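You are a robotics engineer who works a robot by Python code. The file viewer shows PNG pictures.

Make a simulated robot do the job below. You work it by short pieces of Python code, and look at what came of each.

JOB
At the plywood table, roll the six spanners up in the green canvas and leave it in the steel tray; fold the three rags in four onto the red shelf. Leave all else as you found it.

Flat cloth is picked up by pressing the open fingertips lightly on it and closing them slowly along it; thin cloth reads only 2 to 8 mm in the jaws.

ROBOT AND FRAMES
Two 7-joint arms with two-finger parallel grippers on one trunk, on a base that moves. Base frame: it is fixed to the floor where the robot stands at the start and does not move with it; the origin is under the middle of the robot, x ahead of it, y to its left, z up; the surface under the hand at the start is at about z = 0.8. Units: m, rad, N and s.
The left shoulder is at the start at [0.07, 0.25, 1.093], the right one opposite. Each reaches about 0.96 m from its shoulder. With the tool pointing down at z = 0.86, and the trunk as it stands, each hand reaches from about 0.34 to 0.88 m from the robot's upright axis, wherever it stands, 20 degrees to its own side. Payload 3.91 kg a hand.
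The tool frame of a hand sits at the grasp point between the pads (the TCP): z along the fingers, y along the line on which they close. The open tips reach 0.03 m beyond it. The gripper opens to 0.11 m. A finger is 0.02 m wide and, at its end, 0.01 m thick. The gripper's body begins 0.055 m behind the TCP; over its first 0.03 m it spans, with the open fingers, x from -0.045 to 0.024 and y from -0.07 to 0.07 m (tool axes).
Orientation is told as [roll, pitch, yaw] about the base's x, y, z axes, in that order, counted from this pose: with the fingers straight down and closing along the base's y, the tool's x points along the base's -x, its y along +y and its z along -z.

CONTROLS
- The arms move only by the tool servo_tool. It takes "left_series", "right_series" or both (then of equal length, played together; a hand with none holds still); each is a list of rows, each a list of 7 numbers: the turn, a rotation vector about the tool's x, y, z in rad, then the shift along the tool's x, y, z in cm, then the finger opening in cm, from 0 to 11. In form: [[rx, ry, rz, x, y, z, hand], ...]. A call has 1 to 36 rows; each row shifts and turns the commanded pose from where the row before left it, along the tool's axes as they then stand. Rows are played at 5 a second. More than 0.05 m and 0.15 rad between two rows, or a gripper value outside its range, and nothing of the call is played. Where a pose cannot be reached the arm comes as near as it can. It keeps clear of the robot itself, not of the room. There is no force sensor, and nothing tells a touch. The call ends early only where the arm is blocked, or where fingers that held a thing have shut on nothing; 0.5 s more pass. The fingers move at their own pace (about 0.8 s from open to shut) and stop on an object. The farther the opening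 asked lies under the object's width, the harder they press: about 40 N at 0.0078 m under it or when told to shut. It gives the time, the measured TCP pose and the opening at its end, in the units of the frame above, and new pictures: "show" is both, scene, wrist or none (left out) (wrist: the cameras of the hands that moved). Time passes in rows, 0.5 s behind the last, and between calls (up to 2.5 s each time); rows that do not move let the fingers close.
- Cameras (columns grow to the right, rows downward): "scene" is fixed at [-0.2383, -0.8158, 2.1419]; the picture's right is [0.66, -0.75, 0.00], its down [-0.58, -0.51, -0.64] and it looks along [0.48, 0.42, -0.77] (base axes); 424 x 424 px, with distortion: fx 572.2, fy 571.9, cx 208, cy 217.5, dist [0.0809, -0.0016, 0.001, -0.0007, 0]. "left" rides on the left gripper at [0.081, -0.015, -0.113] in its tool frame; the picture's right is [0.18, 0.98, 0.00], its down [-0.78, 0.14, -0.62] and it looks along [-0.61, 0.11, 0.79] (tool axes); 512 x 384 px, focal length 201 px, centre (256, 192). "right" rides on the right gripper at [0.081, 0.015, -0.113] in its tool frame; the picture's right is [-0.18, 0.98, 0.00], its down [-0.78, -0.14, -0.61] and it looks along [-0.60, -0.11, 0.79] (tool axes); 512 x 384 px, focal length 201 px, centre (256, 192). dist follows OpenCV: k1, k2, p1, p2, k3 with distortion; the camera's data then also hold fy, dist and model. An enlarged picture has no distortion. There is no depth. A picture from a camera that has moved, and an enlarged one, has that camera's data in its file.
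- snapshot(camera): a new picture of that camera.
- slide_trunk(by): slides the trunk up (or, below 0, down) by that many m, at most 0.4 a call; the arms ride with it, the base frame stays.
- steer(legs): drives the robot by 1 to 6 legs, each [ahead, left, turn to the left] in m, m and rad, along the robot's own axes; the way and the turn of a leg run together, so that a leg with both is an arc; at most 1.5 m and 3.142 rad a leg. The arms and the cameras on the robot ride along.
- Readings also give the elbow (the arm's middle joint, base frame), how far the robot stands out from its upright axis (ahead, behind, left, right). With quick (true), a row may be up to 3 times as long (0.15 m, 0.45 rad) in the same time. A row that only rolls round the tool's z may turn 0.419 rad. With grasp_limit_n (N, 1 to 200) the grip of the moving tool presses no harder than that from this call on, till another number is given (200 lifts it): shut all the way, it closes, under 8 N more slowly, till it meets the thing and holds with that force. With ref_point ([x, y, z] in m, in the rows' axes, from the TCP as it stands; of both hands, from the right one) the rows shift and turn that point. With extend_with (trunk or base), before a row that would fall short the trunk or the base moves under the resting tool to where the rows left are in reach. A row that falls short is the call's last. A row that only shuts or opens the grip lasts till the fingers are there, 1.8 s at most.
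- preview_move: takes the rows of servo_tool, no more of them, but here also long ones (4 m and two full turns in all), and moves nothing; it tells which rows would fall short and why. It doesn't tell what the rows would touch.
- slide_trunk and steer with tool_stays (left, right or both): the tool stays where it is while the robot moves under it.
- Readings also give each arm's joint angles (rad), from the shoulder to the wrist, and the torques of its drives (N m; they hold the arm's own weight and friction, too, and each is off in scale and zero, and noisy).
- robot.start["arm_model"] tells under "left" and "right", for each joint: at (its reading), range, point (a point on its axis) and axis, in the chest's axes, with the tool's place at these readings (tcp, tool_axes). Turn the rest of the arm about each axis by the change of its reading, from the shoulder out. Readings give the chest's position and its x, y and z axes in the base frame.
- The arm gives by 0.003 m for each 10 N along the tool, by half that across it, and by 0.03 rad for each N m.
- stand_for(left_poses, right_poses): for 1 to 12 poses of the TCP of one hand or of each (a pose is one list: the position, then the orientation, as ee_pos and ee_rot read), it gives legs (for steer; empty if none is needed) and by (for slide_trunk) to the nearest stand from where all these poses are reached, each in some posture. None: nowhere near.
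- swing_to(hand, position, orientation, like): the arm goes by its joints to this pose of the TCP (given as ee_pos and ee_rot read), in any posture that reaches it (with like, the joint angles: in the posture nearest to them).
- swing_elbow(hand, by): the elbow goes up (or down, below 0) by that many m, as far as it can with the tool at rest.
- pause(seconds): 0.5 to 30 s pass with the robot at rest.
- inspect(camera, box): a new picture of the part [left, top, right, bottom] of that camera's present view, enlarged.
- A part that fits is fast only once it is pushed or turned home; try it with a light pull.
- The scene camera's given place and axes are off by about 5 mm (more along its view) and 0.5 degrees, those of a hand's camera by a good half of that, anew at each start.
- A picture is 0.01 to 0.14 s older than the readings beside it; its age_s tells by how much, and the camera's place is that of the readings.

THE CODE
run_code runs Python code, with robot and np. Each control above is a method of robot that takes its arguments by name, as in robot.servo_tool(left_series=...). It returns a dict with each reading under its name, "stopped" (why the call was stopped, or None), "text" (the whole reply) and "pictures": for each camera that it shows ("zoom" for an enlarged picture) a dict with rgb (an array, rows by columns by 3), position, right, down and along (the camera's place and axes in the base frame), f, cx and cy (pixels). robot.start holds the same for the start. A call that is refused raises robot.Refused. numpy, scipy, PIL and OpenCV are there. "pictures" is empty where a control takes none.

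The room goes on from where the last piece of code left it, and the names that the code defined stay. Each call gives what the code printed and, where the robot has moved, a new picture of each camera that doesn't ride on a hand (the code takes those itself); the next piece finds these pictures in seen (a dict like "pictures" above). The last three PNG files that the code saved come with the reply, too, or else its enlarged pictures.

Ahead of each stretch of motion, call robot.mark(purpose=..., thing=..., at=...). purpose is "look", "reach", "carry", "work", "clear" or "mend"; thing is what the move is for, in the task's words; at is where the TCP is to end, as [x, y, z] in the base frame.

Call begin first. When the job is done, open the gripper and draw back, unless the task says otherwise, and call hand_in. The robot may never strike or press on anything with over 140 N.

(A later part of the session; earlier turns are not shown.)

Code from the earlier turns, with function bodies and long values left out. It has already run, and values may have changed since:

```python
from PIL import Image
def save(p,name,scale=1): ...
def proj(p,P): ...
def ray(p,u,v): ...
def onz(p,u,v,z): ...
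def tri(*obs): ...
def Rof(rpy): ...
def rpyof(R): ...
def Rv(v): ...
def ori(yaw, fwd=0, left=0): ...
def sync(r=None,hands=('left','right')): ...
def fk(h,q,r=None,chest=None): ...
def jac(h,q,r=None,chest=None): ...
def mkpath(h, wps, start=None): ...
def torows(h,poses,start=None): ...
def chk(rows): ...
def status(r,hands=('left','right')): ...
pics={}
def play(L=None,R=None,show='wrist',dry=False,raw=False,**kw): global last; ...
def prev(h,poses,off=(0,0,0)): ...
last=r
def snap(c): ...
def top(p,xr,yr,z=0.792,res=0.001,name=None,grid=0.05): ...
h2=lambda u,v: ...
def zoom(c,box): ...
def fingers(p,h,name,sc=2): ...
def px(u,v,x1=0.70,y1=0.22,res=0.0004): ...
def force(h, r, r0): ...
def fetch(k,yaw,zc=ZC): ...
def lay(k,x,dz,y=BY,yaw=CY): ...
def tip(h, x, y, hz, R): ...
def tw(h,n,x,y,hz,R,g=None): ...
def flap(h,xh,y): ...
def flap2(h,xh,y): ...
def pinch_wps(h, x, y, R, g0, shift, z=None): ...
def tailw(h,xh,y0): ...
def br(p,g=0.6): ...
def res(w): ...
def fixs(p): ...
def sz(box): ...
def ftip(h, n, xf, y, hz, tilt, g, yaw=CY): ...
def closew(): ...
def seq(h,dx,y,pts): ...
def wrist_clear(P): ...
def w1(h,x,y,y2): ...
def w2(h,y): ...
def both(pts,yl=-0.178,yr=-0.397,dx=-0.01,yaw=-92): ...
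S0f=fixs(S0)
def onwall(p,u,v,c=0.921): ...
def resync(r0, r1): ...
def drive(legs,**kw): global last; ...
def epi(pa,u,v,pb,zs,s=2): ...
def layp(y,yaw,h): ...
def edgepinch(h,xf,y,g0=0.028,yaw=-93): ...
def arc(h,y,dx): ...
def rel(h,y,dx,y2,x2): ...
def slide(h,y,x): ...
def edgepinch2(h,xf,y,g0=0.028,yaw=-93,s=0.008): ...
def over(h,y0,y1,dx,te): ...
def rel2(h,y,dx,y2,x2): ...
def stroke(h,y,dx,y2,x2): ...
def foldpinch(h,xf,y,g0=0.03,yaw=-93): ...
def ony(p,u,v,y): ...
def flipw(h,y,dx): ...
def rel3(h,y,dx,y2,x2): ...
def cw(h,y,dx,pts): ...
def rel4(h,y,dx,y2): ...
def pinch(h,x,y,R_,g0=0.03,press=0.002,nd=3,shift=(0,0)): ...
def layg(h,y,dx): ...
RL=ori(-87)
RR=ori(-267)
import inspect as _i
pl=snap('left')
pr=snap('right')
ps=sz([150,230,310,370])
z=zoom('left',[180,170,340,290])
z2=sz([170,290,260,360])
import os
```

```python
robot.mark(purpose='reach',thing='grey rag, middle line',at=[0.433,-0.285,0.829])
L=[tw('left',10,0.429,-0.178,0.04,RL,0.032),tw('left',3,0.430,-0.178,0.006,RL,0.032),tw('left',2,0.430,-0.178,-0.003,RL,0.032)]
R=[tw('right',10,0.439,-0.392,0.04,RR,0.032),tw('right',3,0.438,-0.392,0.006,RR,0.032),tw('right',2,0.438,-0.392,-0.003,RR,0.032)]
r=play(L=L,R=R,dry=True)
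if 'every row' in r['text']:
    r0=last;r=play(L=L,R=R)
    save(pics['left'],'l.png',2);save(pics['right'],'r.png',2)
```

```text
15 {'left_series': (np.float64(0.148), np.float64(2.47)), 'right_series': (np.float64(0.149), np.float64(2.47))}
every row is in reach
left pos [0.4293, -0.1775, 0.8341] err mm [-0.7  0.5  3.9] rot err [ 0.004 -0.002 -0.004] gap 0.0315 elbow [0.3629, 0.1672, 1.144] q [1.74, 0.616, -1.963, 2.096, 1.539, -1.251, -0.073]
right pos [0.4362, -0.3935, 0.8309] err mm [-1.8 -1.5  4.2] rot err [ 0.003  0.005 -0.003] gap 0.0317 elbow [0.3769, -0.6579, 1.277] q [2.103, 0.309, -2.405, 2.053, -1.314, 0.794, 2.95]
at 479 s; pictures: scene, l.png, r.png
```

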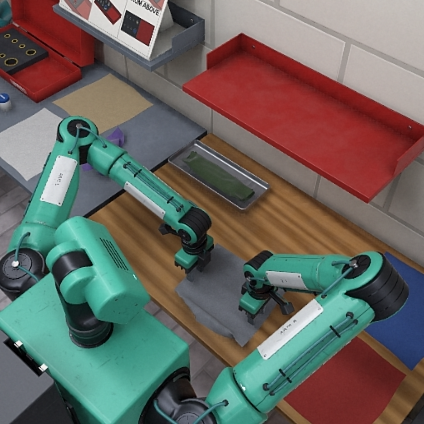

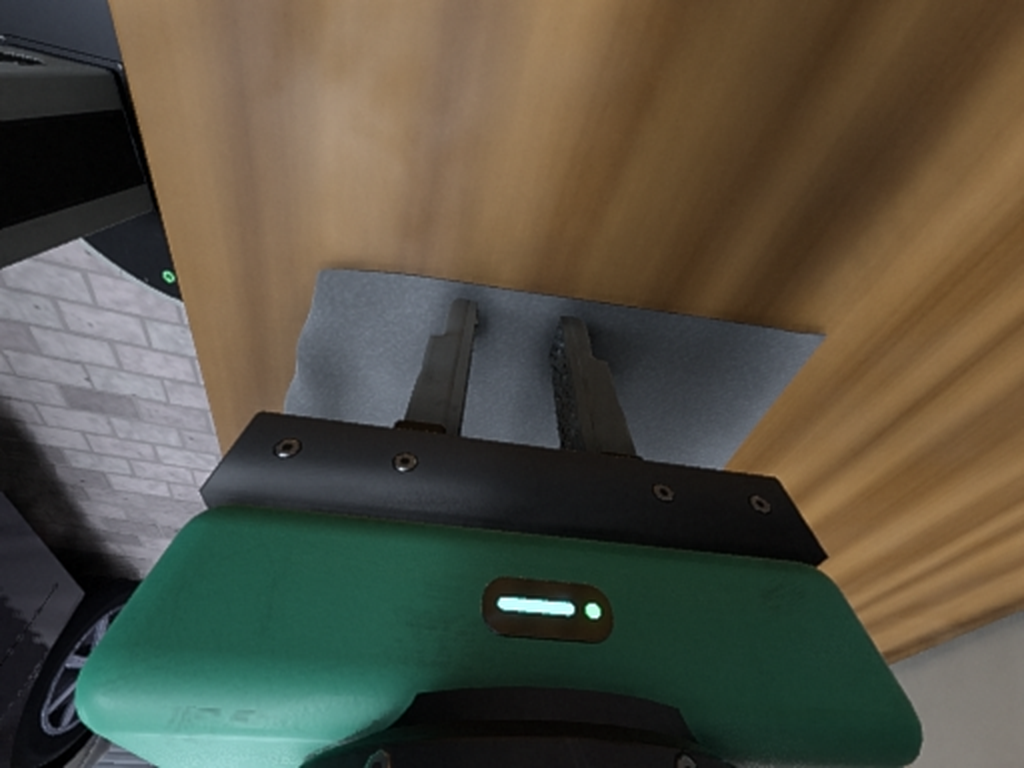

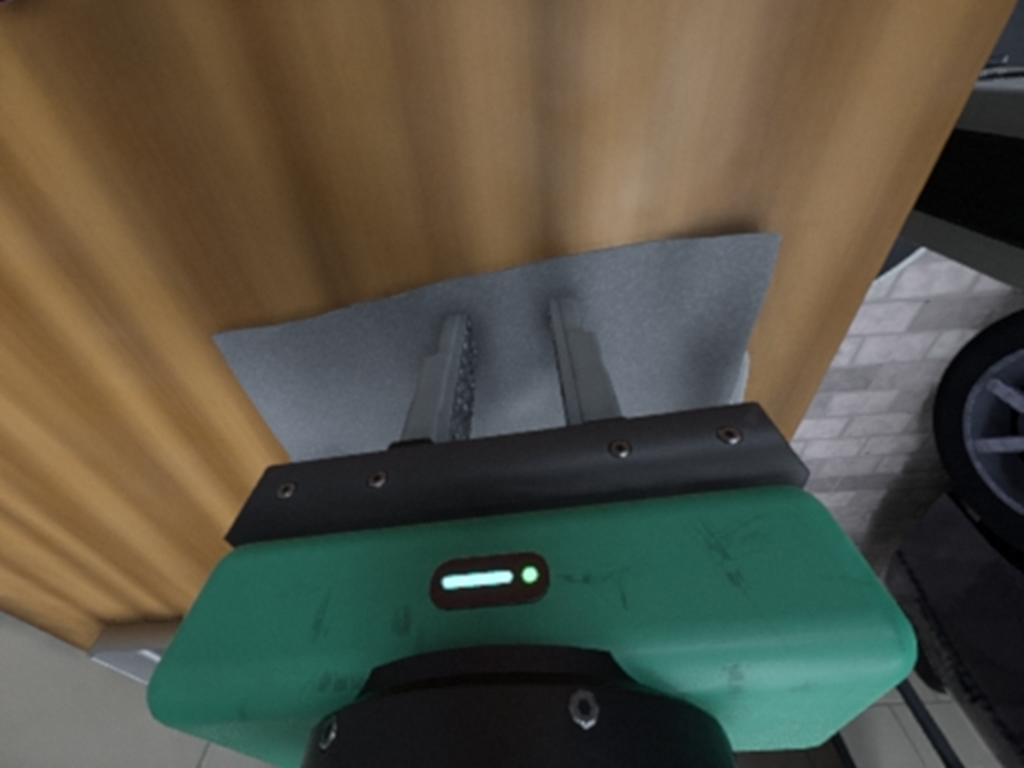

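```python
robot.mark(purpose='work',thing='grey rag, first fold',at=[0.425,-0.285,0.975])
def closeat(h,x,y,R_,press=0.003,g0=0.032,dy=0.0):
    n=max(2,int(round((g0-0.012)/0.0045)))
    return [tw(h,n,x,y+dy*0.6,-press,R_,0.012),tw(h,2,x,y+dy,-press,R_,0.0),(1,None,None,None)]
L=closeat('left',0.430,-0.178,RL,dy=-0.0006)+[tw('left',2,0.429,-0.179,0.02,RL),tw('left',6,0.42,-0.179,0.145,RL)]
R=closeat('right',0.438,-0.392,RR,dy=0.0006)+[tw('right',2,0.437,-0.391,0.02,RR),tw('right',6,0.426,-0.391,0.145,RR)]
r=play(L=L,R=R,dry=True)
if 'every row' in r['text']:
    r0=last;r=play(L=L,R=R)
    save(pics['left'],'l.png',2);save(pics['right'],'r.png',2);save(sz([150,190,300,340]),'z.png',2)
```

```text
15 {'left_series': (np.float64(0.0), np.float64(2.67)), 'right_series': (np.float64(0.0), np.float64(2.68))}
every row is in reach
left pos [0.4203, -0.1783, 0.9802] err mm [0.3 0.7 2. ] rot err [ 0.003 -0.002 -0.007] gap 0.0021 elbow [0.3339, 0.1791, 1.218] q [1.97, 0.656, -1.796, 2.119, 1.85, -1.435, -0.127]
right pos [0.4251, -0.393, 0.9769] err mm [-0.9 -2.   2.2] rot err [ 0.005  0.005 -0.007] gap 0.0017 elbow [0.3132, -0.7032, 1.3411] q [2.337, 0.433, -2.225, 2.084, -1.03, 1.054, 2.806]
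at 484 s; pictures: scene, l.png, r.png, z.png
```

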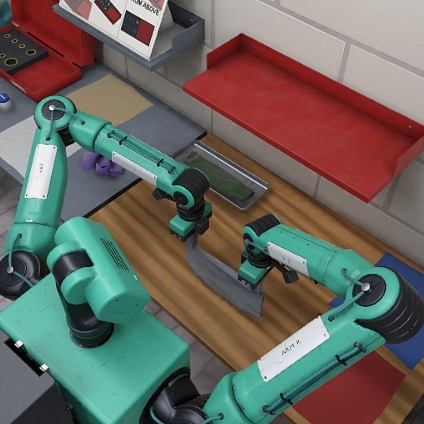

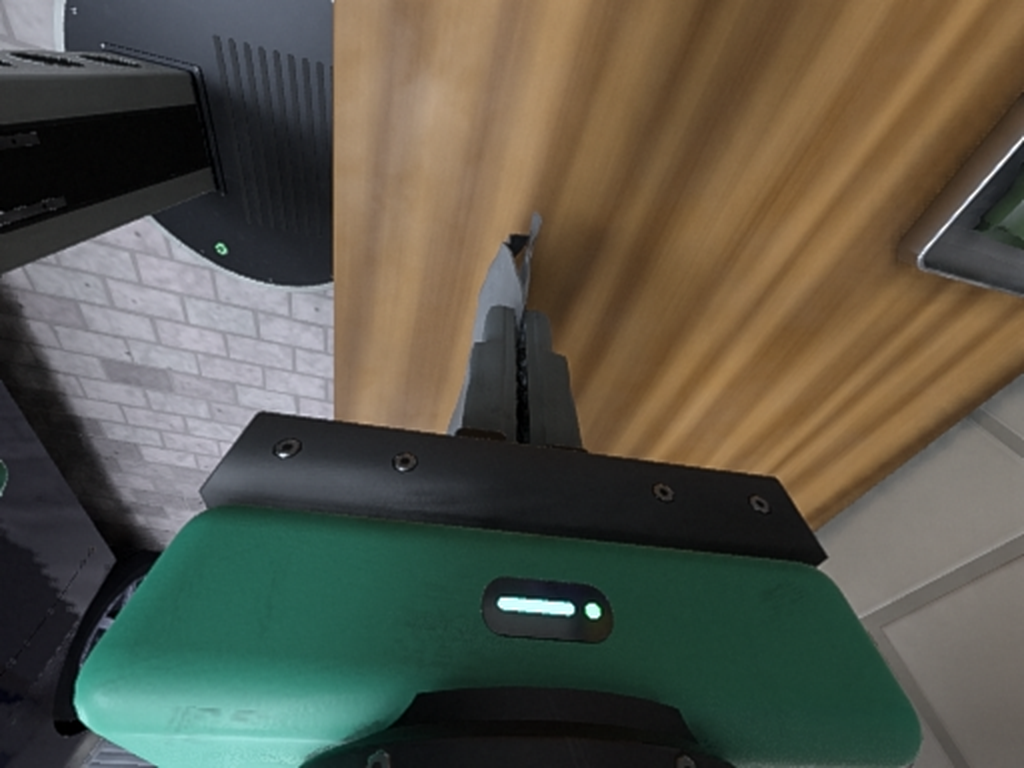

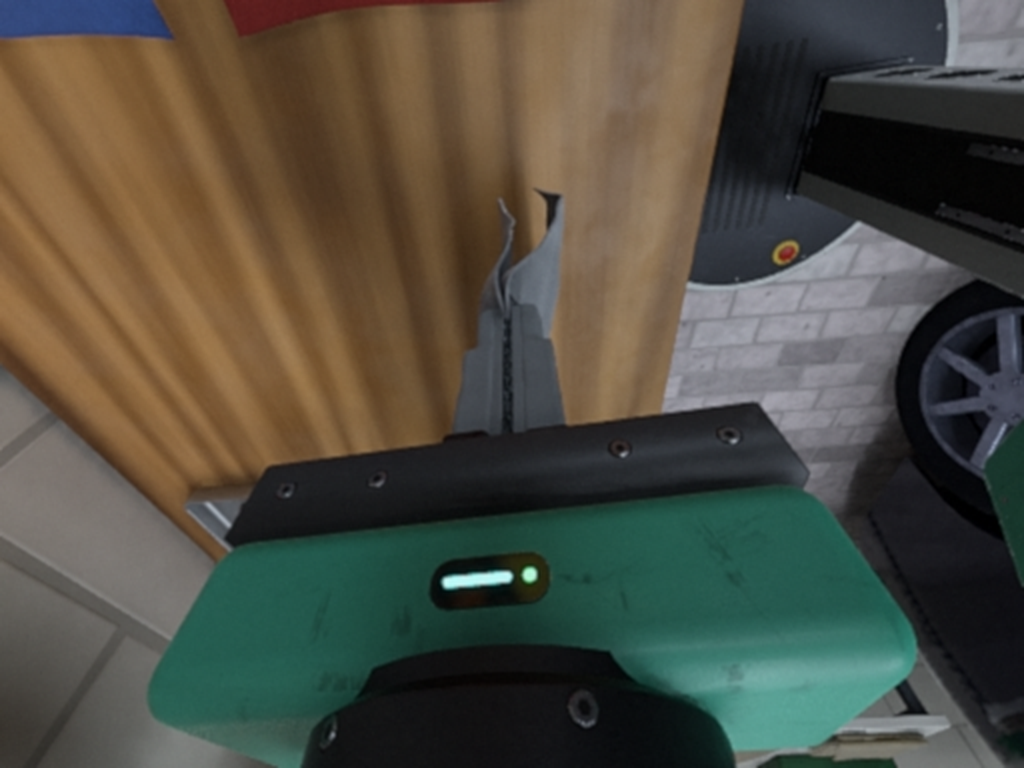

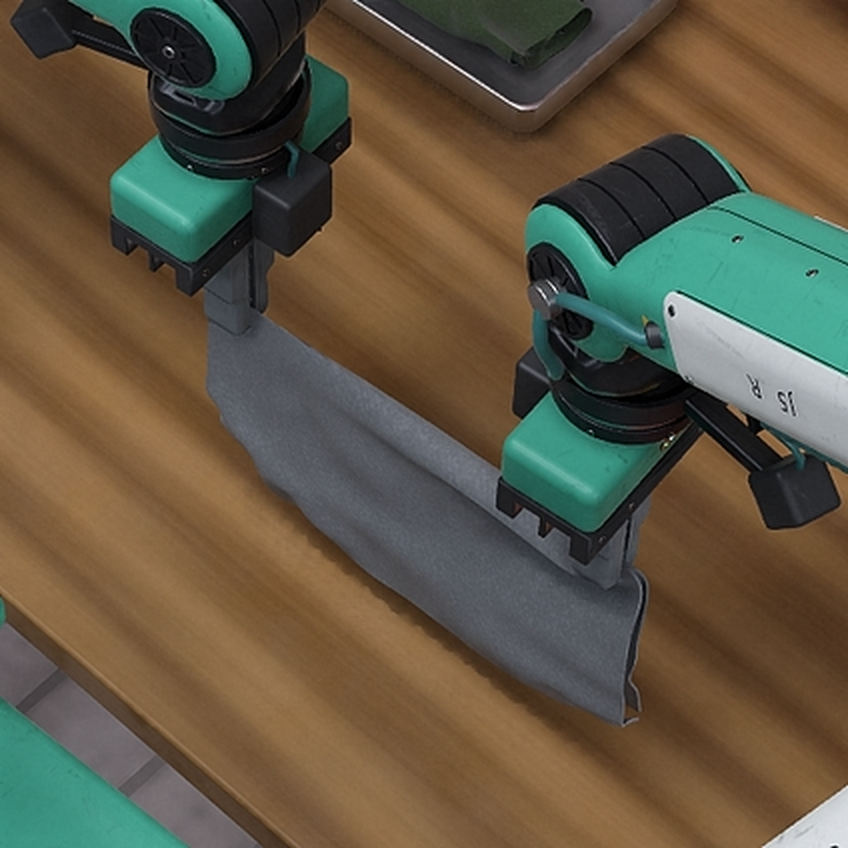

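```python
za=zoom('left',[215,90,315,180]);zb=zoom('right',[215,80,315,170]);zc=sz([178,238,228,288])
for n_,z_ in(('za',za),('zb',zb),('zc',zc)):
    o=br(z_,0.75)
    im=o['rgb'] if isinstance(o,dict) else o
    Image.fromarray(im).resize((im.shape[1]*2,im.shape[0]*2),Image.BICUBIC).save(n_+'.png')
```

```text
at 485 s; pictures: za.png, zb.png, zc.png
```

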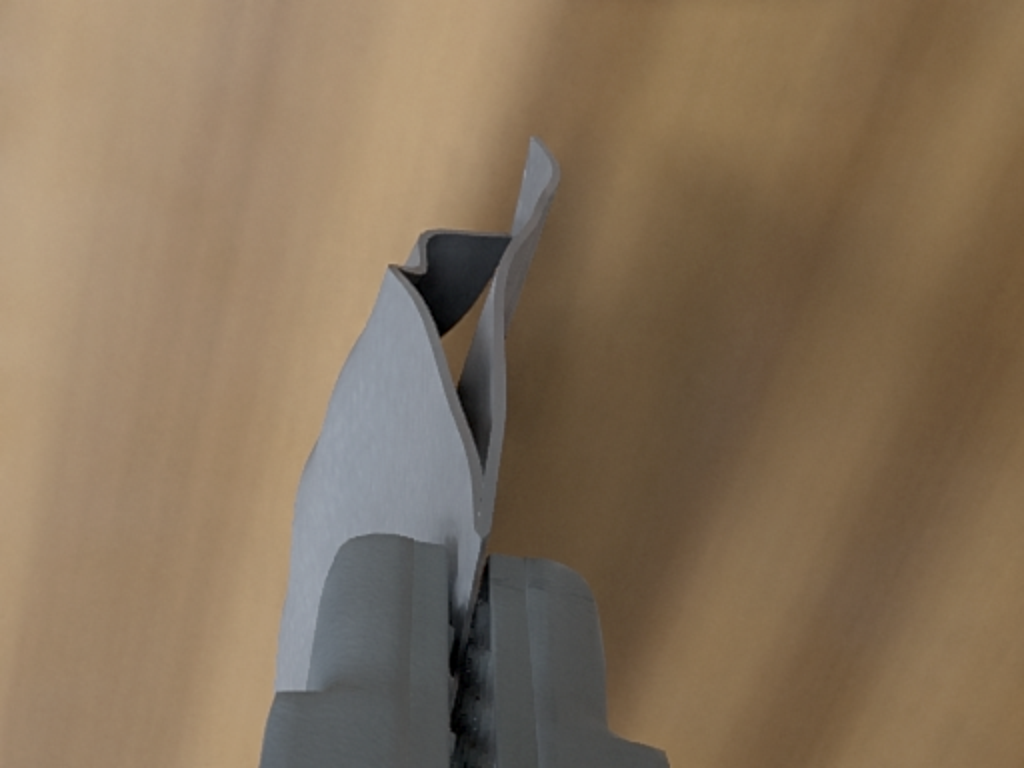

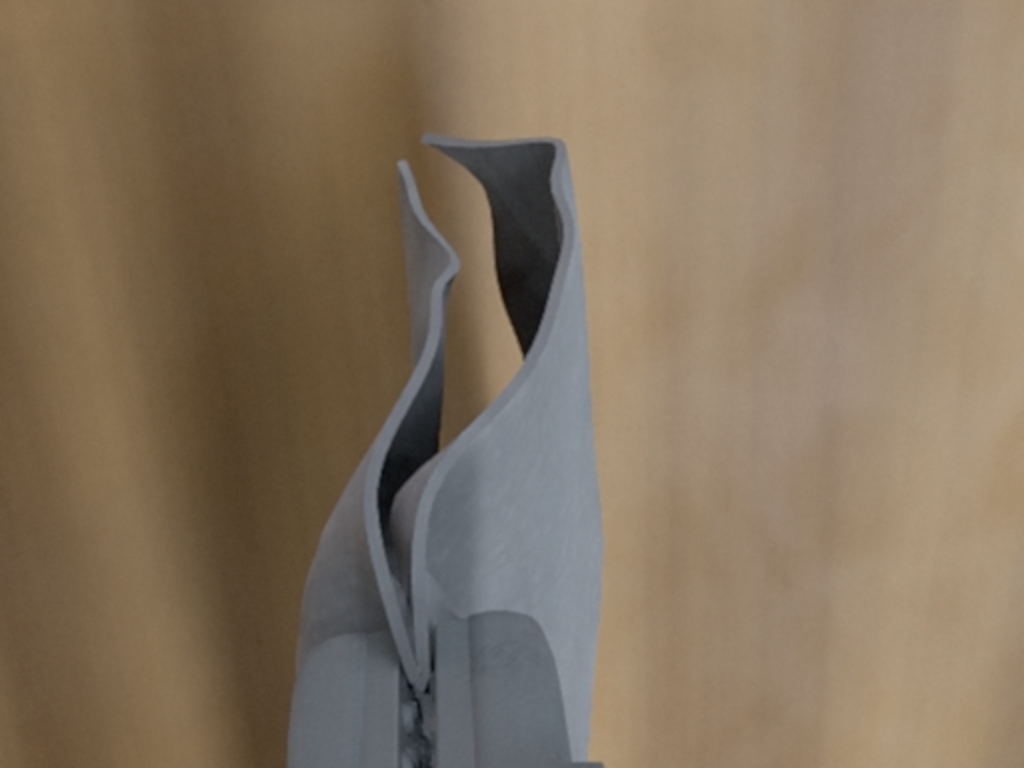

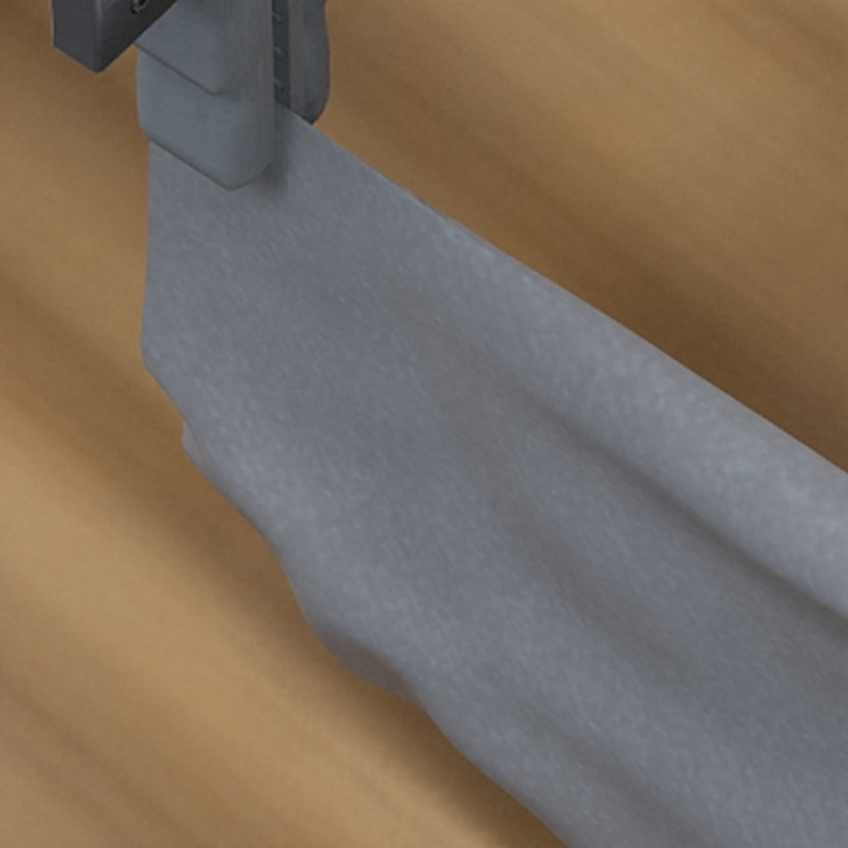

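```python
robot.mark(purpose='work',thing='grey rag, first fold',at=[0.375,-0.285,0.84])
def layhalf(h,y,yaw,x1,pre):
    # lay by dragging toward -x; fold ends at x1
    pts=pre+[(2,x1+0.15,0.128,15),(7,x1+0.035,0.028,25),(3,x1,0.009,25)]
    return [tw(h,n,x,y,hz,ori(yaw,t),0.0) for n,x,hz,t in pts]
def letgo(h,y,yaw,x1):
    return [tw(h,3,x1-0.004,y,0.011,ori(yaw,25),0.024),tw(h,3,x1-0.022,y,0.04,ori(yaw,22),0.03)]
x1=0.392
L=layhalf('left',-0.179,-90,x1,[(7,x1+0.17,0.15,10)])+letgo('left',-0.179,-90,x1)+[tw('left',3,x1-0.01,-0.19,0.075,ori(-72,12),0.032)]
R=layhalf('right',-0.390,-270,x1,[(7,x1+0.17,0.15,10)])+letgo('right',-0.390,-270,x1)+[tw('right',3,x1+0.01,-0.39,0.075,ori(-252,10),0.032)]
r=play(L=L,R=R,dry=True);print(wrist_clear(mkpath('left',L)),wrist_clear(mkpath('right',R)))
```

```text
28 {'left_series': (np.float64(0.12), np.float64(3.96)), 'right_series': (np.float64(0.126), np.float64(3.81))}
right hand would fall short: row 22, 23, 24, 25 (row 22: joint 6, 7 at its end (1 is at the shoulder); short by 0.004 m and 0.0 rad; another posture of the arm reaches the last pose; with extend_with the robot looks for a place from which the rows are in reach)
0.059 0.061
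at 485 s; pictures: scene
```

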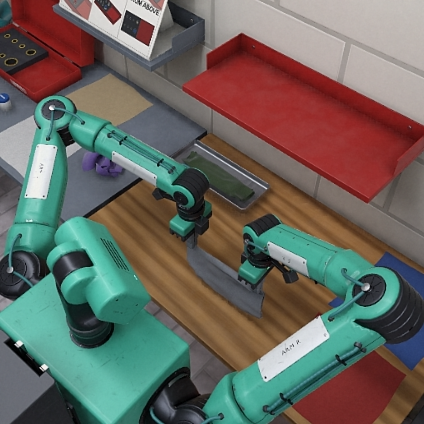

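```python
def layhalf(h,y,yaw,x1,pre,T=20):
    pts=pre+[(2,x1+0.15,0.128,T*0.6),(7,x1+0.035,0.028,T),(3,x1,0.009,T)]
    return [tw(h,n,x,y,hz,ori(yaw,t),0.0) for n,x,hz,t in pts]
def letgo(h,y,yaw,x1,T=20):
    return [tw(h,3,x1-0.004,y,0.011,ori(yaw,T),0.024),tw(h,3,x1-0.018,y,0.04,ori(yaw,T*0.6),0.03)]
x1=0.405
L=layhalf('left',-0.179,-90,x1,[(7,x1+0.168,0.15,10)])+letgo('left',-0.179,-90,x1)+[tw('left',3,x1-0.01,-0.19,0.075,ori(-72,6),0.032)]
R=layhalf('right',-0.390,-270,x1,[(7,x1+0.168,0.15,10)])+letgo('right',-0.390,-270,x1)+[tw('right',3,x1+0.01,-0.39,0.075,ori(-252,4),0.032)]
r=play(L=L,R=R,dry=True);print(wrist_clear(mkpath('left',L)),wrist_clear(mkpath('right',R)))
if 'every row' in r['text']:
    r=play(L=L,R=R)
    save(pics['left'],'l.png',2);save(pics['right'],'r.png',2);ps=sz([150,200,300,350]);save(ps,'z.png',2)
```

```text
28 {'left_series': (np.float64(0.11), np.float64(4.12)), 'right_series': (np.float64(0.115), np.float64(3.98))}
right hand would fall short: row 23, 24, 25 (row 23: joint 6, 7 at its end (1 is at the shoulder); short by 0.004 m and 0.017 rad; another posture of the arm reaches the last pose; with extend_with the robot looks for a place from which the rows are in reach)
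0.05 0.052
at 485 s; pictures: scene
```

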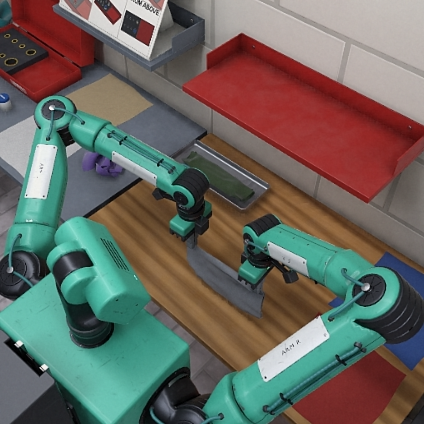

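```python
def letgo(h,y,yaw,x1,T=20):
    return [tw(h,3,x1-0.004,y,0.011,ori(yaw+1,T),0.024),tw(h,3,x1-0.016,y,0.04,ori(yaw+10,T*0.6),0.03)]
x1=0.40
L=layhalf('left',-0.179,-89,x1,[(7,x1+0.168,0.15,10)])+letgo('left',-0.179,-89,x1)+[tw('left',3,x1-0.005,-0.19,0.075,ori(-60,6),0.032)]
R=layhalf('right',-0.390,-265,x1,[(7,x1+0.168,0.15,10)])+letgo('right',-0.390,-265,x1)+[tw('right',3,x1+0.015,-0.39,0.075,ori(-236,4),0.032)]
r=play(L=L,R=R,dry=True);print(wrist_clear(mkpath('left',L)),wrist_clear(mkpath('right',R)))
if 'every row' in r['text']:
    r=play(L=L,R=R)
    save(pics['left'],'l.png',2);save(pics['right'],'r.png',2);ps=sz([150,200,300,350]);save(ps,'z.png',2)
```

```text
28 {'left_series': (np.float64(0.116), np.float64(4.0)), 'right_series': (np.float64(0.12), np.float64(3.86))}
every row is in reach
0.054 0.056
left pos [0.3916, -0.1897, 0.9095] err mm [-0.3  0.3  1.5] rot err [ 0.    -0.    -0.002] gap 0.0313 elbow [0.3519, 0.1722, 1.1789] q [1.845, 0.634, -1.84, 2.269, 1.564, -1.353, 0.557]
right pos [0.4116, -0.3923, 0.9068] err mm [-1.3 -2.3  2.2] rot err [ 0.004  0.004 -0.004] gap 0.0311 elbow [0.3733, -0.753, 1.0119] q [1.314, 0.581, -1.281, 2.18, -1.737, 1.806, 2.532]
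at 492 s; pictures: scene, l.png, r.png, z.png
```

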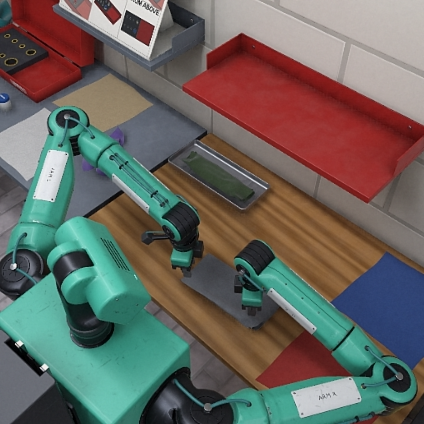

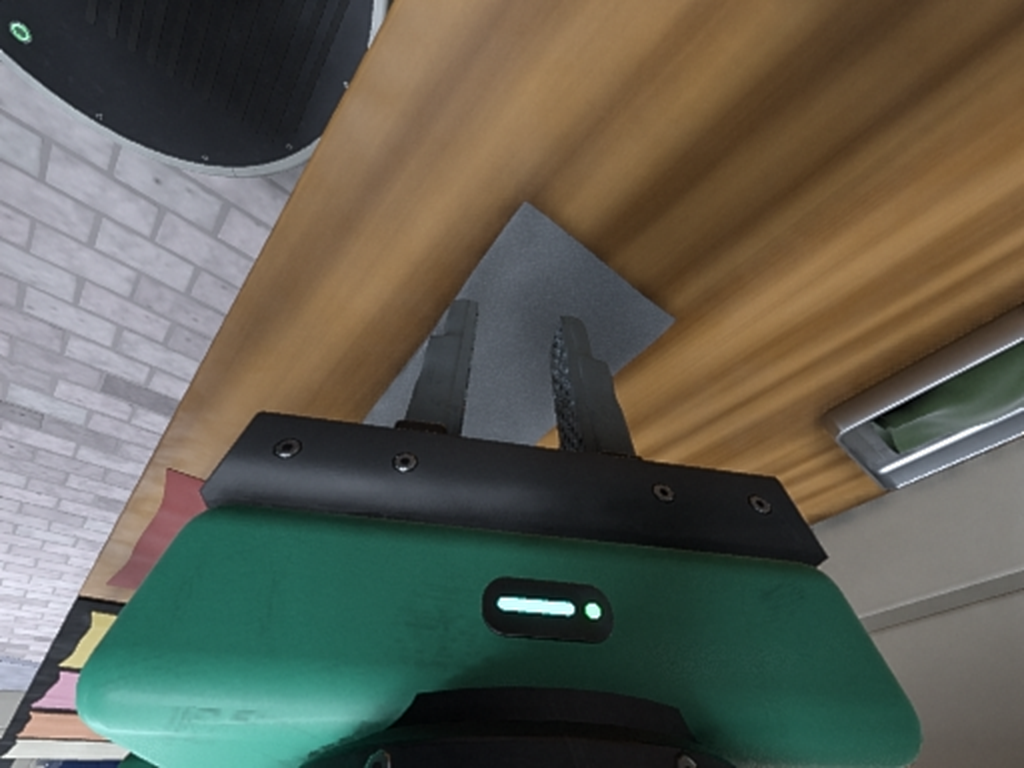

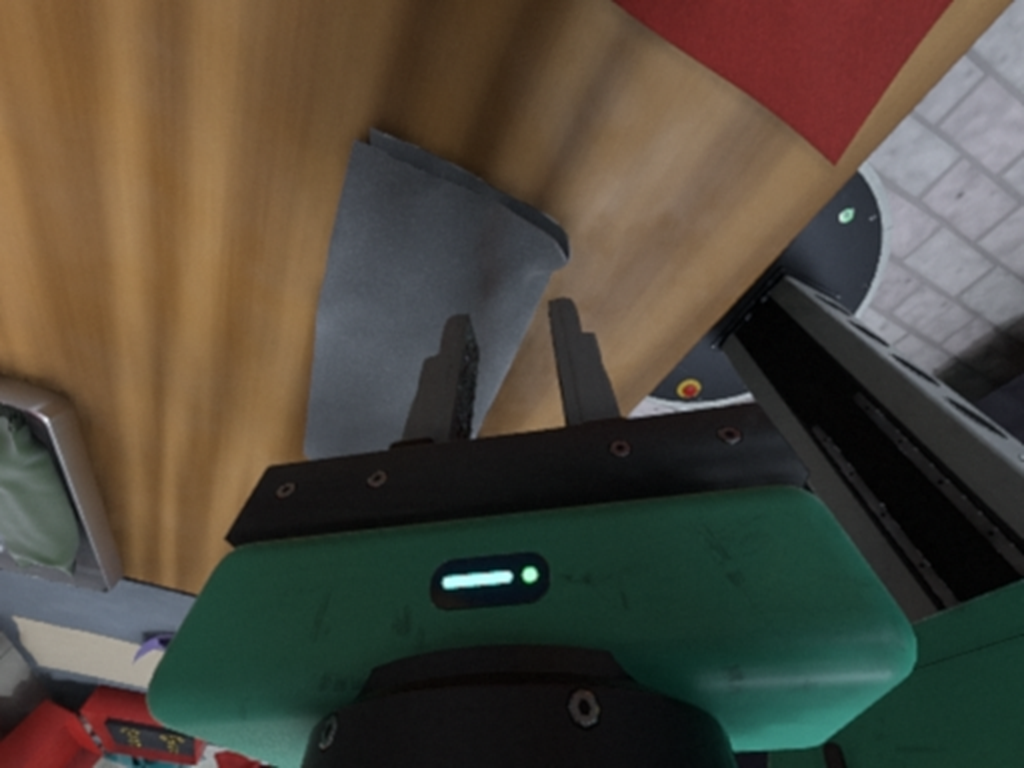

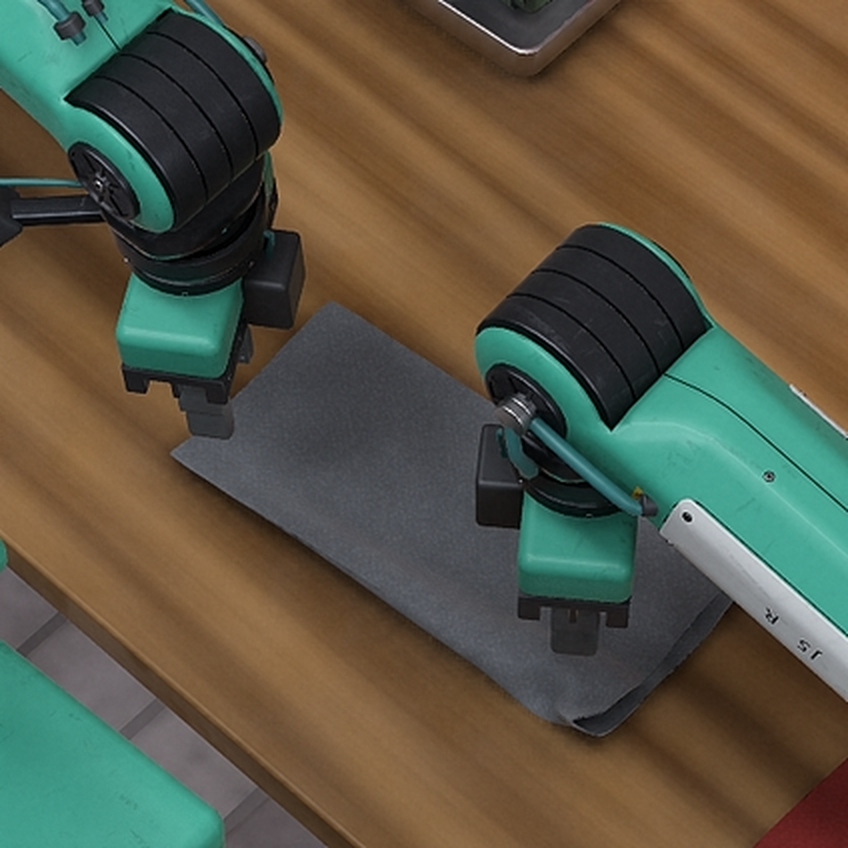

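```python
top(pics['left'],(0.32,0.60),(-0.46,-0.10),z=0.803,res=0.0005,name='tl.png')
top(pics['right'],(0.32,0.60),(-0.46,-0.10),z=0.803,res=0.0005,name='tr.png')
top(ps,(0.32,0.60),(-0.46,-0.10),z=0.803,res=0.0005,name='ts.png')
```

```text
at 492 s; pictures: tl.png, tr.png, ts.png
```

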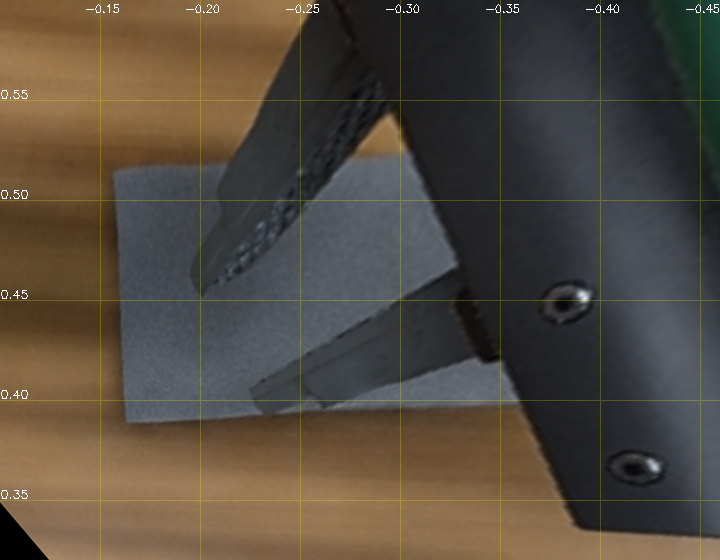

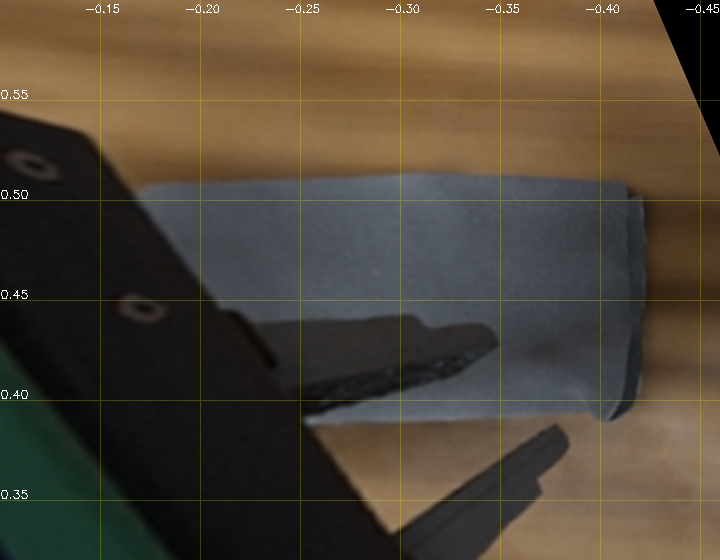

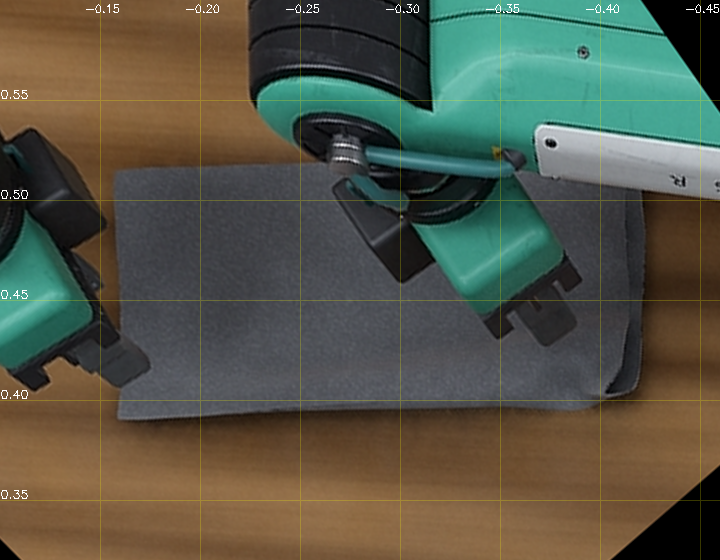

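```python
SH=0.38  # shelf floor above table
def pair(c,hz,az,d,lean,T,g,n):
    # both hands: tips d apart about centre c; az=0: left near/right far, az=-90: left at +y; T: tilt about the fold line
    out={}
    for h,s,yw in(('left',-1,0),('right',1,-180)):
        Rl=Rv([np.radians(T),0,0])@ori(yw,-s*lean)
        Rz=Rv([0,0,np.radians(az)]);R_=Rz@Rl
        q=np.array([c[0],c[1],0])+Rz@np.array([s*d/2,0,0])
        out[h]=tw(h,n,q[0],q[1],hz,R_,g)
    return out
def both2(seq): return [s['left'] for s in seq],[s['right'] for s in seq]
def prev_long(L,R,dz=0):
    f=lambda W:[[w[1]-np.array([0,0,dz if i>=0 else 0]),w[2],w[3] or 0.0] for i,w in enumerate(W)]
    rows={'left_series':torows('left',f(L)),'right_series':torows('right',f(R))}
    r=robot.preview_move(**rows);print(r['text']);return r
t=pair((0.8,-0.1),0.5,-90,0.08,12,35,0,1);print(t['left'][1].round(3),t['left'][2][:,2].round(2),t['right'][1].round(3),t['right'][2][:,2].round(2))
for up in (0,0.1,0.2):
  for ys in (-0.1,-0.25):
    seq=[pair((0.454,-0.288),0.04,0,0.08,12,0,0.03,1),pair((0.454,-0.288),0,0,0.08,12,0,0.03,1),pair((0.454,-0.288),0.2-up,-10,0.08,12,0,0,1),
     pair((0.48,-0.25),0.38-up,-50,0.08,12,15,0,1),pair((0.56,-0.2),SH+0.16-up,-90,0.08,12,35,0,1),pair((0.85,ys),SH+0.14-up,-90,0.08,12,35,0,1),pair((0.70,ys),SH+0.01-up,-90,0.08,12,35,0,1)]
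    print(up,ys);prev_long(*both2(seq))
print({k:v for k,v in last.items() if k not in('pictures','text')})
print([ (j['range']) for j in robot.start['arm_model']['right']['joints']] if 'joints' in robot.start['arm_model']['right'] else robot.start['arm_model']['right'])
```

```text
[ 0.783 -0.054  1.327] [ 0.56 -0.21 -0.8 ] [ 0.783 -0.146  1.324] [ 0.56  0.21 -0.8 ]
0 -0.1
left hand would fall short: row 6 (row 6: the arm is stretched; short by 0.044 m and 0.0 rad; another posture of the arm reaches the last pose; with extend_with the robot looks for a place from which the rows are in reach)
right hand would fall short: row 6, 7 (row 6: the arm is stretched; short by 0.132 m and 0.0 rad; another posture of the arm reaches the last pose; with extend_with the robot looks for a place from which the rows are in reach)
0 -0.25
left hand would fall short: row 6 (row 6: the arm is stretched; short by 0.05 m and 0.0 rad; another posture of the arm reaches the last pose; with extend_with the robot looks for a place from which the rows are in reach)
right hand would fall short: row 6, 7 (row 6: the arm is stretched; short by 0.077 m and 0.0 rad; another posture of the arm reaches the last pose; with extend_with the robot looks for a place from which the rows are in reach)
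0.1 -0.1
right hand would fall short: row 6, 7 (row 6: the arm is stretched; short by 0.076 m and 0.0 rad; another posture of the arm reaches the last pose; with extend_with the robot looks for a place from which the rows are in reach)
0.1 -0.25
right hand would fall short: row 6 (row 6: the arm is stretched; short by 0.014 m and 0.0 rad; another posture of the arm reaches the last pose; with extend_with the robot looks for a place from which the rows are in reach)
0.2 -0.1
right hand would fall short: row 6 (row 6: joint 2 at its end (1 is at the shoulder); short by 0.037 m and 0.0 rad; another posture of the arm reaches the last pose; with extend_with the robot looks for a place from which the rows are in reach)
0.2 -0.25
every row is in reach
{'stopped': None, 'clock': 492.2, 'left_ee_pos': [0.3916, -0.1897, 0.9095], 'left_ee_rot': [0.091, -0.052, -1.052], 'left_finger_gap': 0.0313, 'left_joint angles': [1.845, 0.634, -1.84, 2.269, 1.564, -1.353, 0.557], 'left_joint torques': [19.22, -2.12, 6.81, -2.59, -0.05, 0.45, 0.03], 'left_elbow': [0.3519, 0.1722, 1.1789], 'right_ee_pos': [0.4116, -0.3923, 0.9068], 'right_ee_rot': [-0.057, 0.033, 2.159], 'right_finger_gap': 0.0311, 'right_joint angles': [1.314, 0.581, -1.281, 2.18, -1.737, 1.806, 2.532], 'right_joint torques': [15.69, 0.15, 6.66, 1.62, -0.29, -0.26, 0.03], 'right_elbow': [0.3733, -0.753, 1.0119], "left joints allow a turn about the tool's z of": [3.491, -2.443], "right joints allow a turn about the tool's z of": [0.524, -5.411], 'trunk travel left (down, up)': [-0.529, 0.411], 'robot x, y, heading': [-0.0342, -0.3014, 0.014], 'stands out': [0.5, 0.29, 0.55, 0.53], 'chest position': [-0.0319, -0.3034, 1.0937], 'chest axes': [[0.9999, 0.0101, -0.0038], [-0.0101, 0.9999, 0.0001], [0.0038, -0.0001, 1.0]]}
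{'at': [1.99212, 1.11614, -1.69035, 2.05705, -1.28491, 1.71671, -2.18393], 'range': [[-1.15192, 2.96706], [-0.40143, 2.56563], [-2.56563, 2.56563], [0.03491, 2.51327], [-2.86234, 2.86234], [-2.00713, 2.00713], [-3.00197, 3.00197]], 'point': [[0.0659, -0.1736, 0.0007], [0.0659, -0.2492, 0.0008], [0.114, -0.357, 0.0226], [0.2432, -0.5998, 0.0787], [0.3264, -0.5162, 0.1013], [0.4711, -0.3136, 0.1376], [0.4711, -0.3137, 0.0826]], 'axis': [[0.0, -1.0, 0.0007], [0.4124, -0.0007, -0.911], [0.4001, -0.8982, 0.1818], [-0.3119, 0.0531, 0.9486], [0.5749, 0.8055, 0.144], [-0.8137, 0.5813, -0.0028], [0.0014, -0.0028, -1.0]], 'slides': [False, False, False, False, False, False, False], 'tcp': [0.4713, -0.3141, -0.0524], 'tool_axes': [[-1.0, 0.0071, -0.0014], [0.0071, 1.0, -0.0028], [0.0014, -0.0028, -1.0]]}
at 492 s; pictures: scene
```

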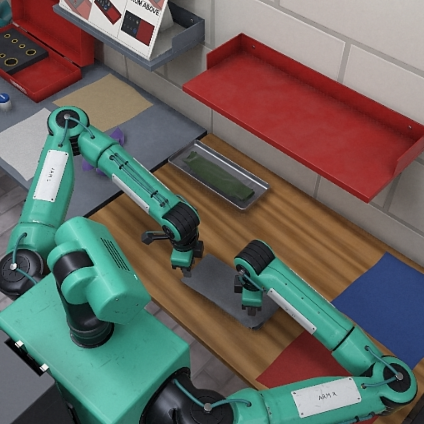

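```python
robot.mark(purpose='reach',thing='grey rag, second fold line',at=[0.454,-0.288,0.83])
RL=ori(0,11);RR=ori(-180,-11)
L=[tw('left',8,0.411,-0.284,0.04,RL,0.032),tw('left',3,0.414,-0.288,0.009,RL,0.032),tw('left',2,0.414,-0.288,-0.0015,RL,0.032)]
R=[tw('right',4,0.485,-0.365,0.065,ori(-208,-4),0.032),tw('right',4,0.499,-0.293,0.04,RR,0.032),tw('right',3,0.495,-0.287,0.009,RR,0.032),tw('right',2,0.495,-0.287,-0.0015,RR,0.032)]
r=play(L=L,R=R,dry=True)
PL=mkpath('left',L);PR=mkpath('right',R)
print([round(float(np.linalg.norm((a[0]-0.08*a[1][:,2])-(b[0]-0.08*b[1][:,2]))),3) for a,b in zip(PL,PR)])
```

```text
13 {'left_series': (np.float64(0.131), np.float64(1.87)), 'right_series': (np.float64(0.127), np.float64(2.48))}
every row is in reach
[0.187, 0.174, 0.163, 0.153, 0.142, 0.132, 0.129, 0.13, 0.128, 0.125, 0.123, 0.123, 0.123]
at 492 s; pictures: scene
```

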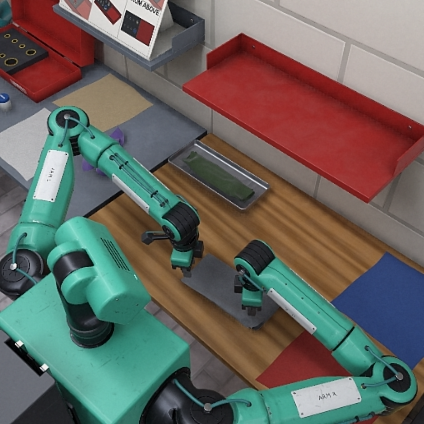

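```python
from scipy.spatial import cKDTree
def _box(x,y,z,st=0.006):
    return np.stack(np.meshgrid(np.arange(x[0],x[1]+1e-6,st),np.arange(y[0],y[1]+1e-6,st),np.arange(z[0],z[1]+1e-6,st)),-1).reshape(-1,3)
HB=np.vstack([_box((-0.024,0.024),(-0.072,0.072),(-0.103,-0.055)),_box((-0.051,-0.021),(-0.03,0.03),(-0.121,-0.061)),_box((-0.054,0.054),(-0.054,0.054),(-0.24,-0.132),0.009)])
def hgap(L,R):
    PL=mkpath('left',L);PR=mkpath('right',R);n=max(len(PL),len(PR));PL+= [PL[-1]]*(n-len(PL));PR+=[PR[-1]]*(n-len(PR))
    return [round(float(cKDTree(a[0]+HB@a[1].T).query(b[0]+HB@b[1].T)[0].min()),3) for a,b in zip(PL,PR)]
g_=hgap(L,R);print(g_)
if min(g_)>0.012:
    r=play(L=L,R=R)
    save(pics['left'],'l.png',2);save(pics['right'],'r.png',2);ps=sz([150,200,300,350]);save(ps,'z.png',2)
```

```text
[0.065, 0.058, 0.05, 0.041, 0.031, 0.024, 0.022, 0.023, 0.021, 0.018, 0.016, 0.016, 0.016]
left pos [0.4075, -0.2877, 0.8353] err mm [-0.8  0.3  4.2] rot err [-0.001 -0.005 -0.005] gap 0.0313 elbow [0.4129, 0.0639, 1.1309] q [1.682, 0.333, -1.885, 2.11, 1.314, -1.319, 1.808]
right pos [0.5001, -0.2892, 0.832] err mm [-0.6 -2.2  4.4] rot err [ 0.006 -0.    -0.008] gap 0.0311 elbow [0.415, -0.641, 0.9983] q [1.312, 0.283, -1.426, 1.599, -1.634, 1.689, 1.325]
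at 495 s; pictures: scene, l.png, r.png, z.png
```

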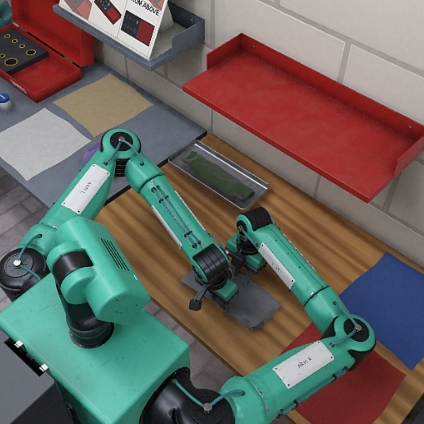

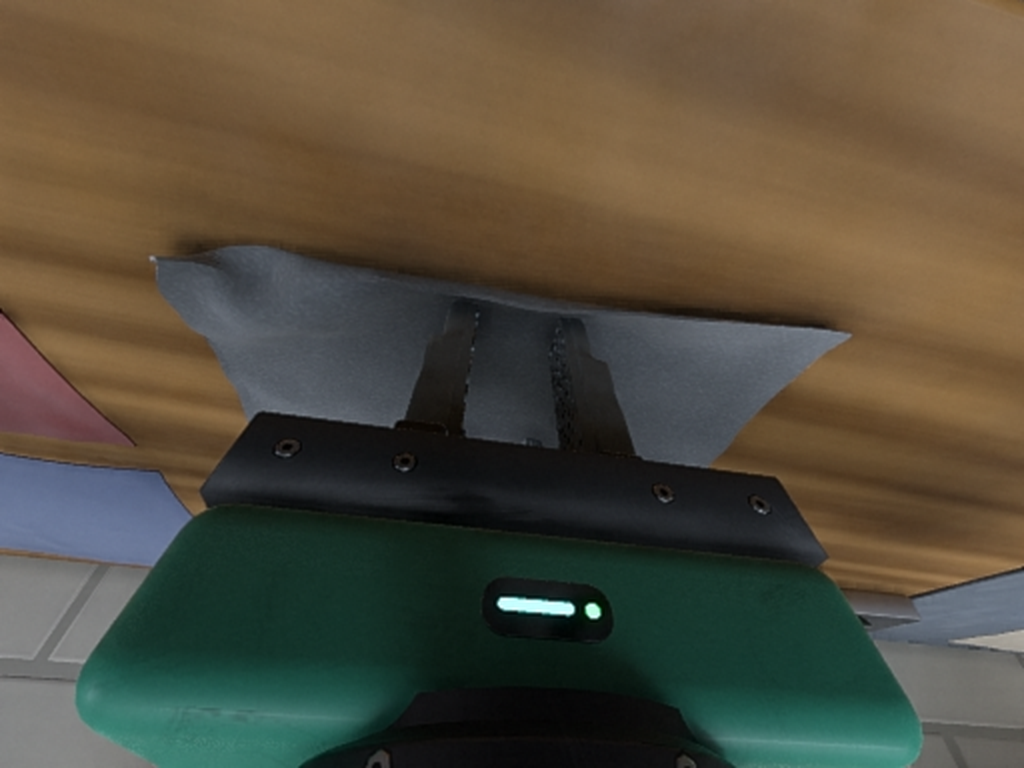

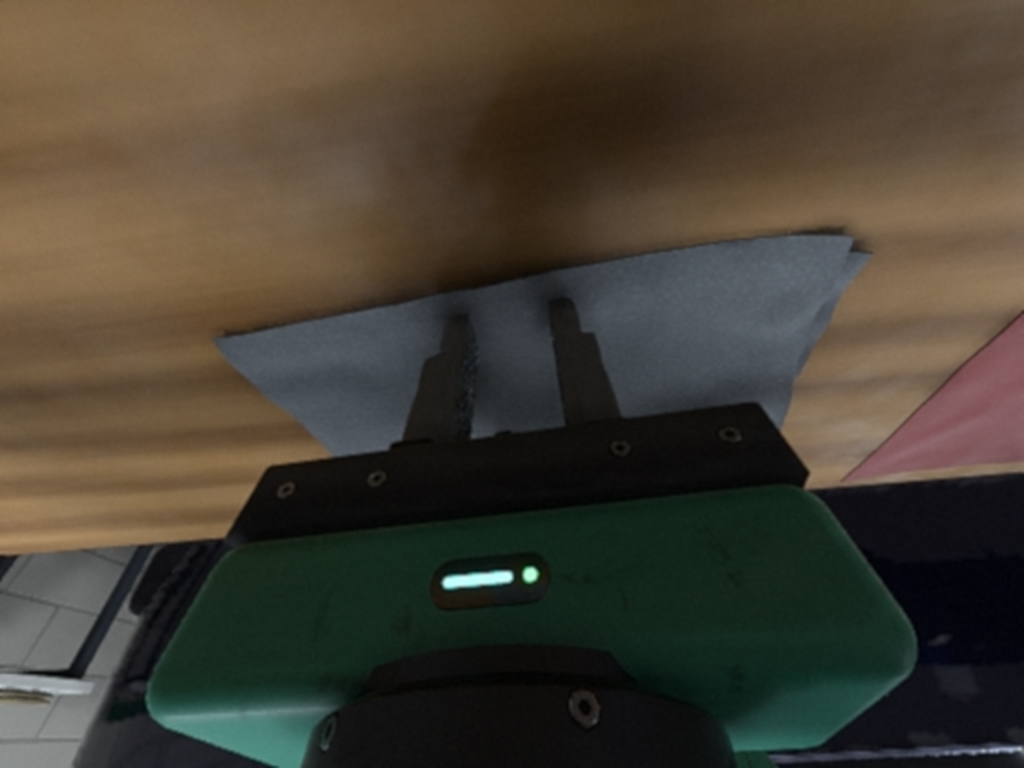

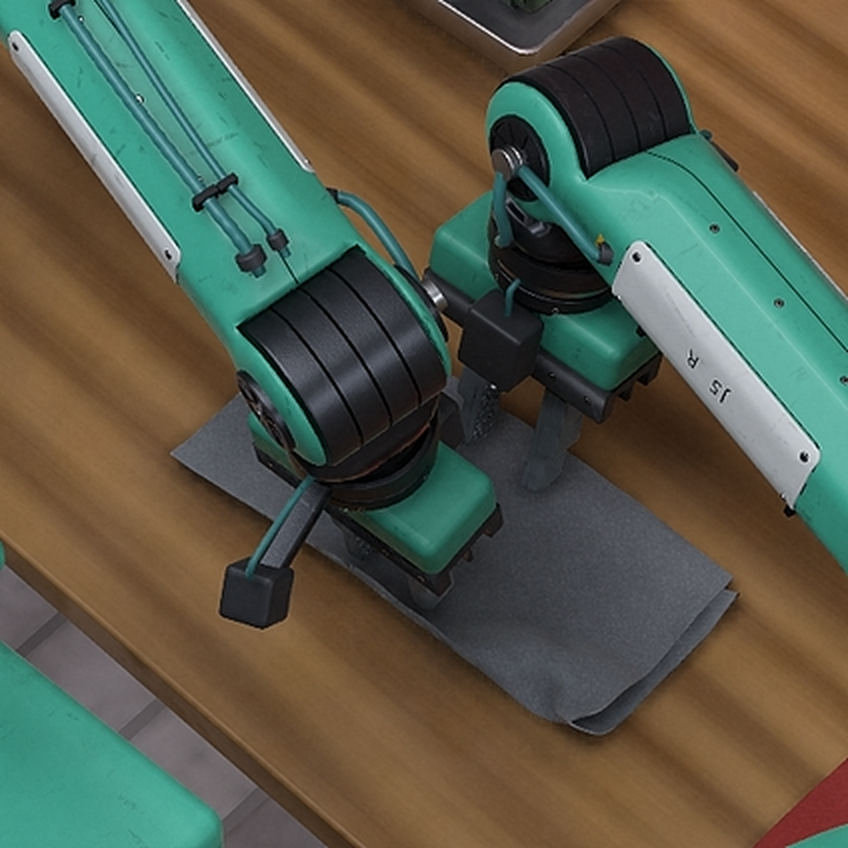

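```python
robot.mark(purpose='work',thing='grey rag, second fold',at=[0.454,-0.288,0.875])
L=closeat('left',0.414,-0.288,RL,press=0.0015)+[tw('left',4,0.414,-0.288,0.045,RL)]
R=closeat('right',0.495,-0.287,RR,press=0.0015)+[tw('right',4,0.495,-0.287,0.045,RR)]
r=play(L=L,R=R)
save(pics['left'],'l.png',2);save(pics['right'],'r.png',2);ps=sz([170,240,280,350]);save(ps,'z.png',2)
```

```text
left pos [0.4075, -0.2875, 0.8796] err mm [-0.8  0.5  2. ] rot err [-0.007  0.    -0.006] gap 0.0029 elbow [0.407, 0.0711, 1.1591] q [1.752, 0.353, -1.824, 2.128, 1.419, -1.351, 1.78]
right pos [0.5002, -0.2895, 0.8768] err mm [-0.5 -2.5  2.7] rot err [ 0.003  0.006 -0.007] gap 0.0021 elbow [0.4201, -0.641, 1.02] q [1.368, 0.281, -1.386, 1.613, -1.571, 1.747, 1.349]
at 504 s; pictures: scene, l.png, r.png, z.png
```

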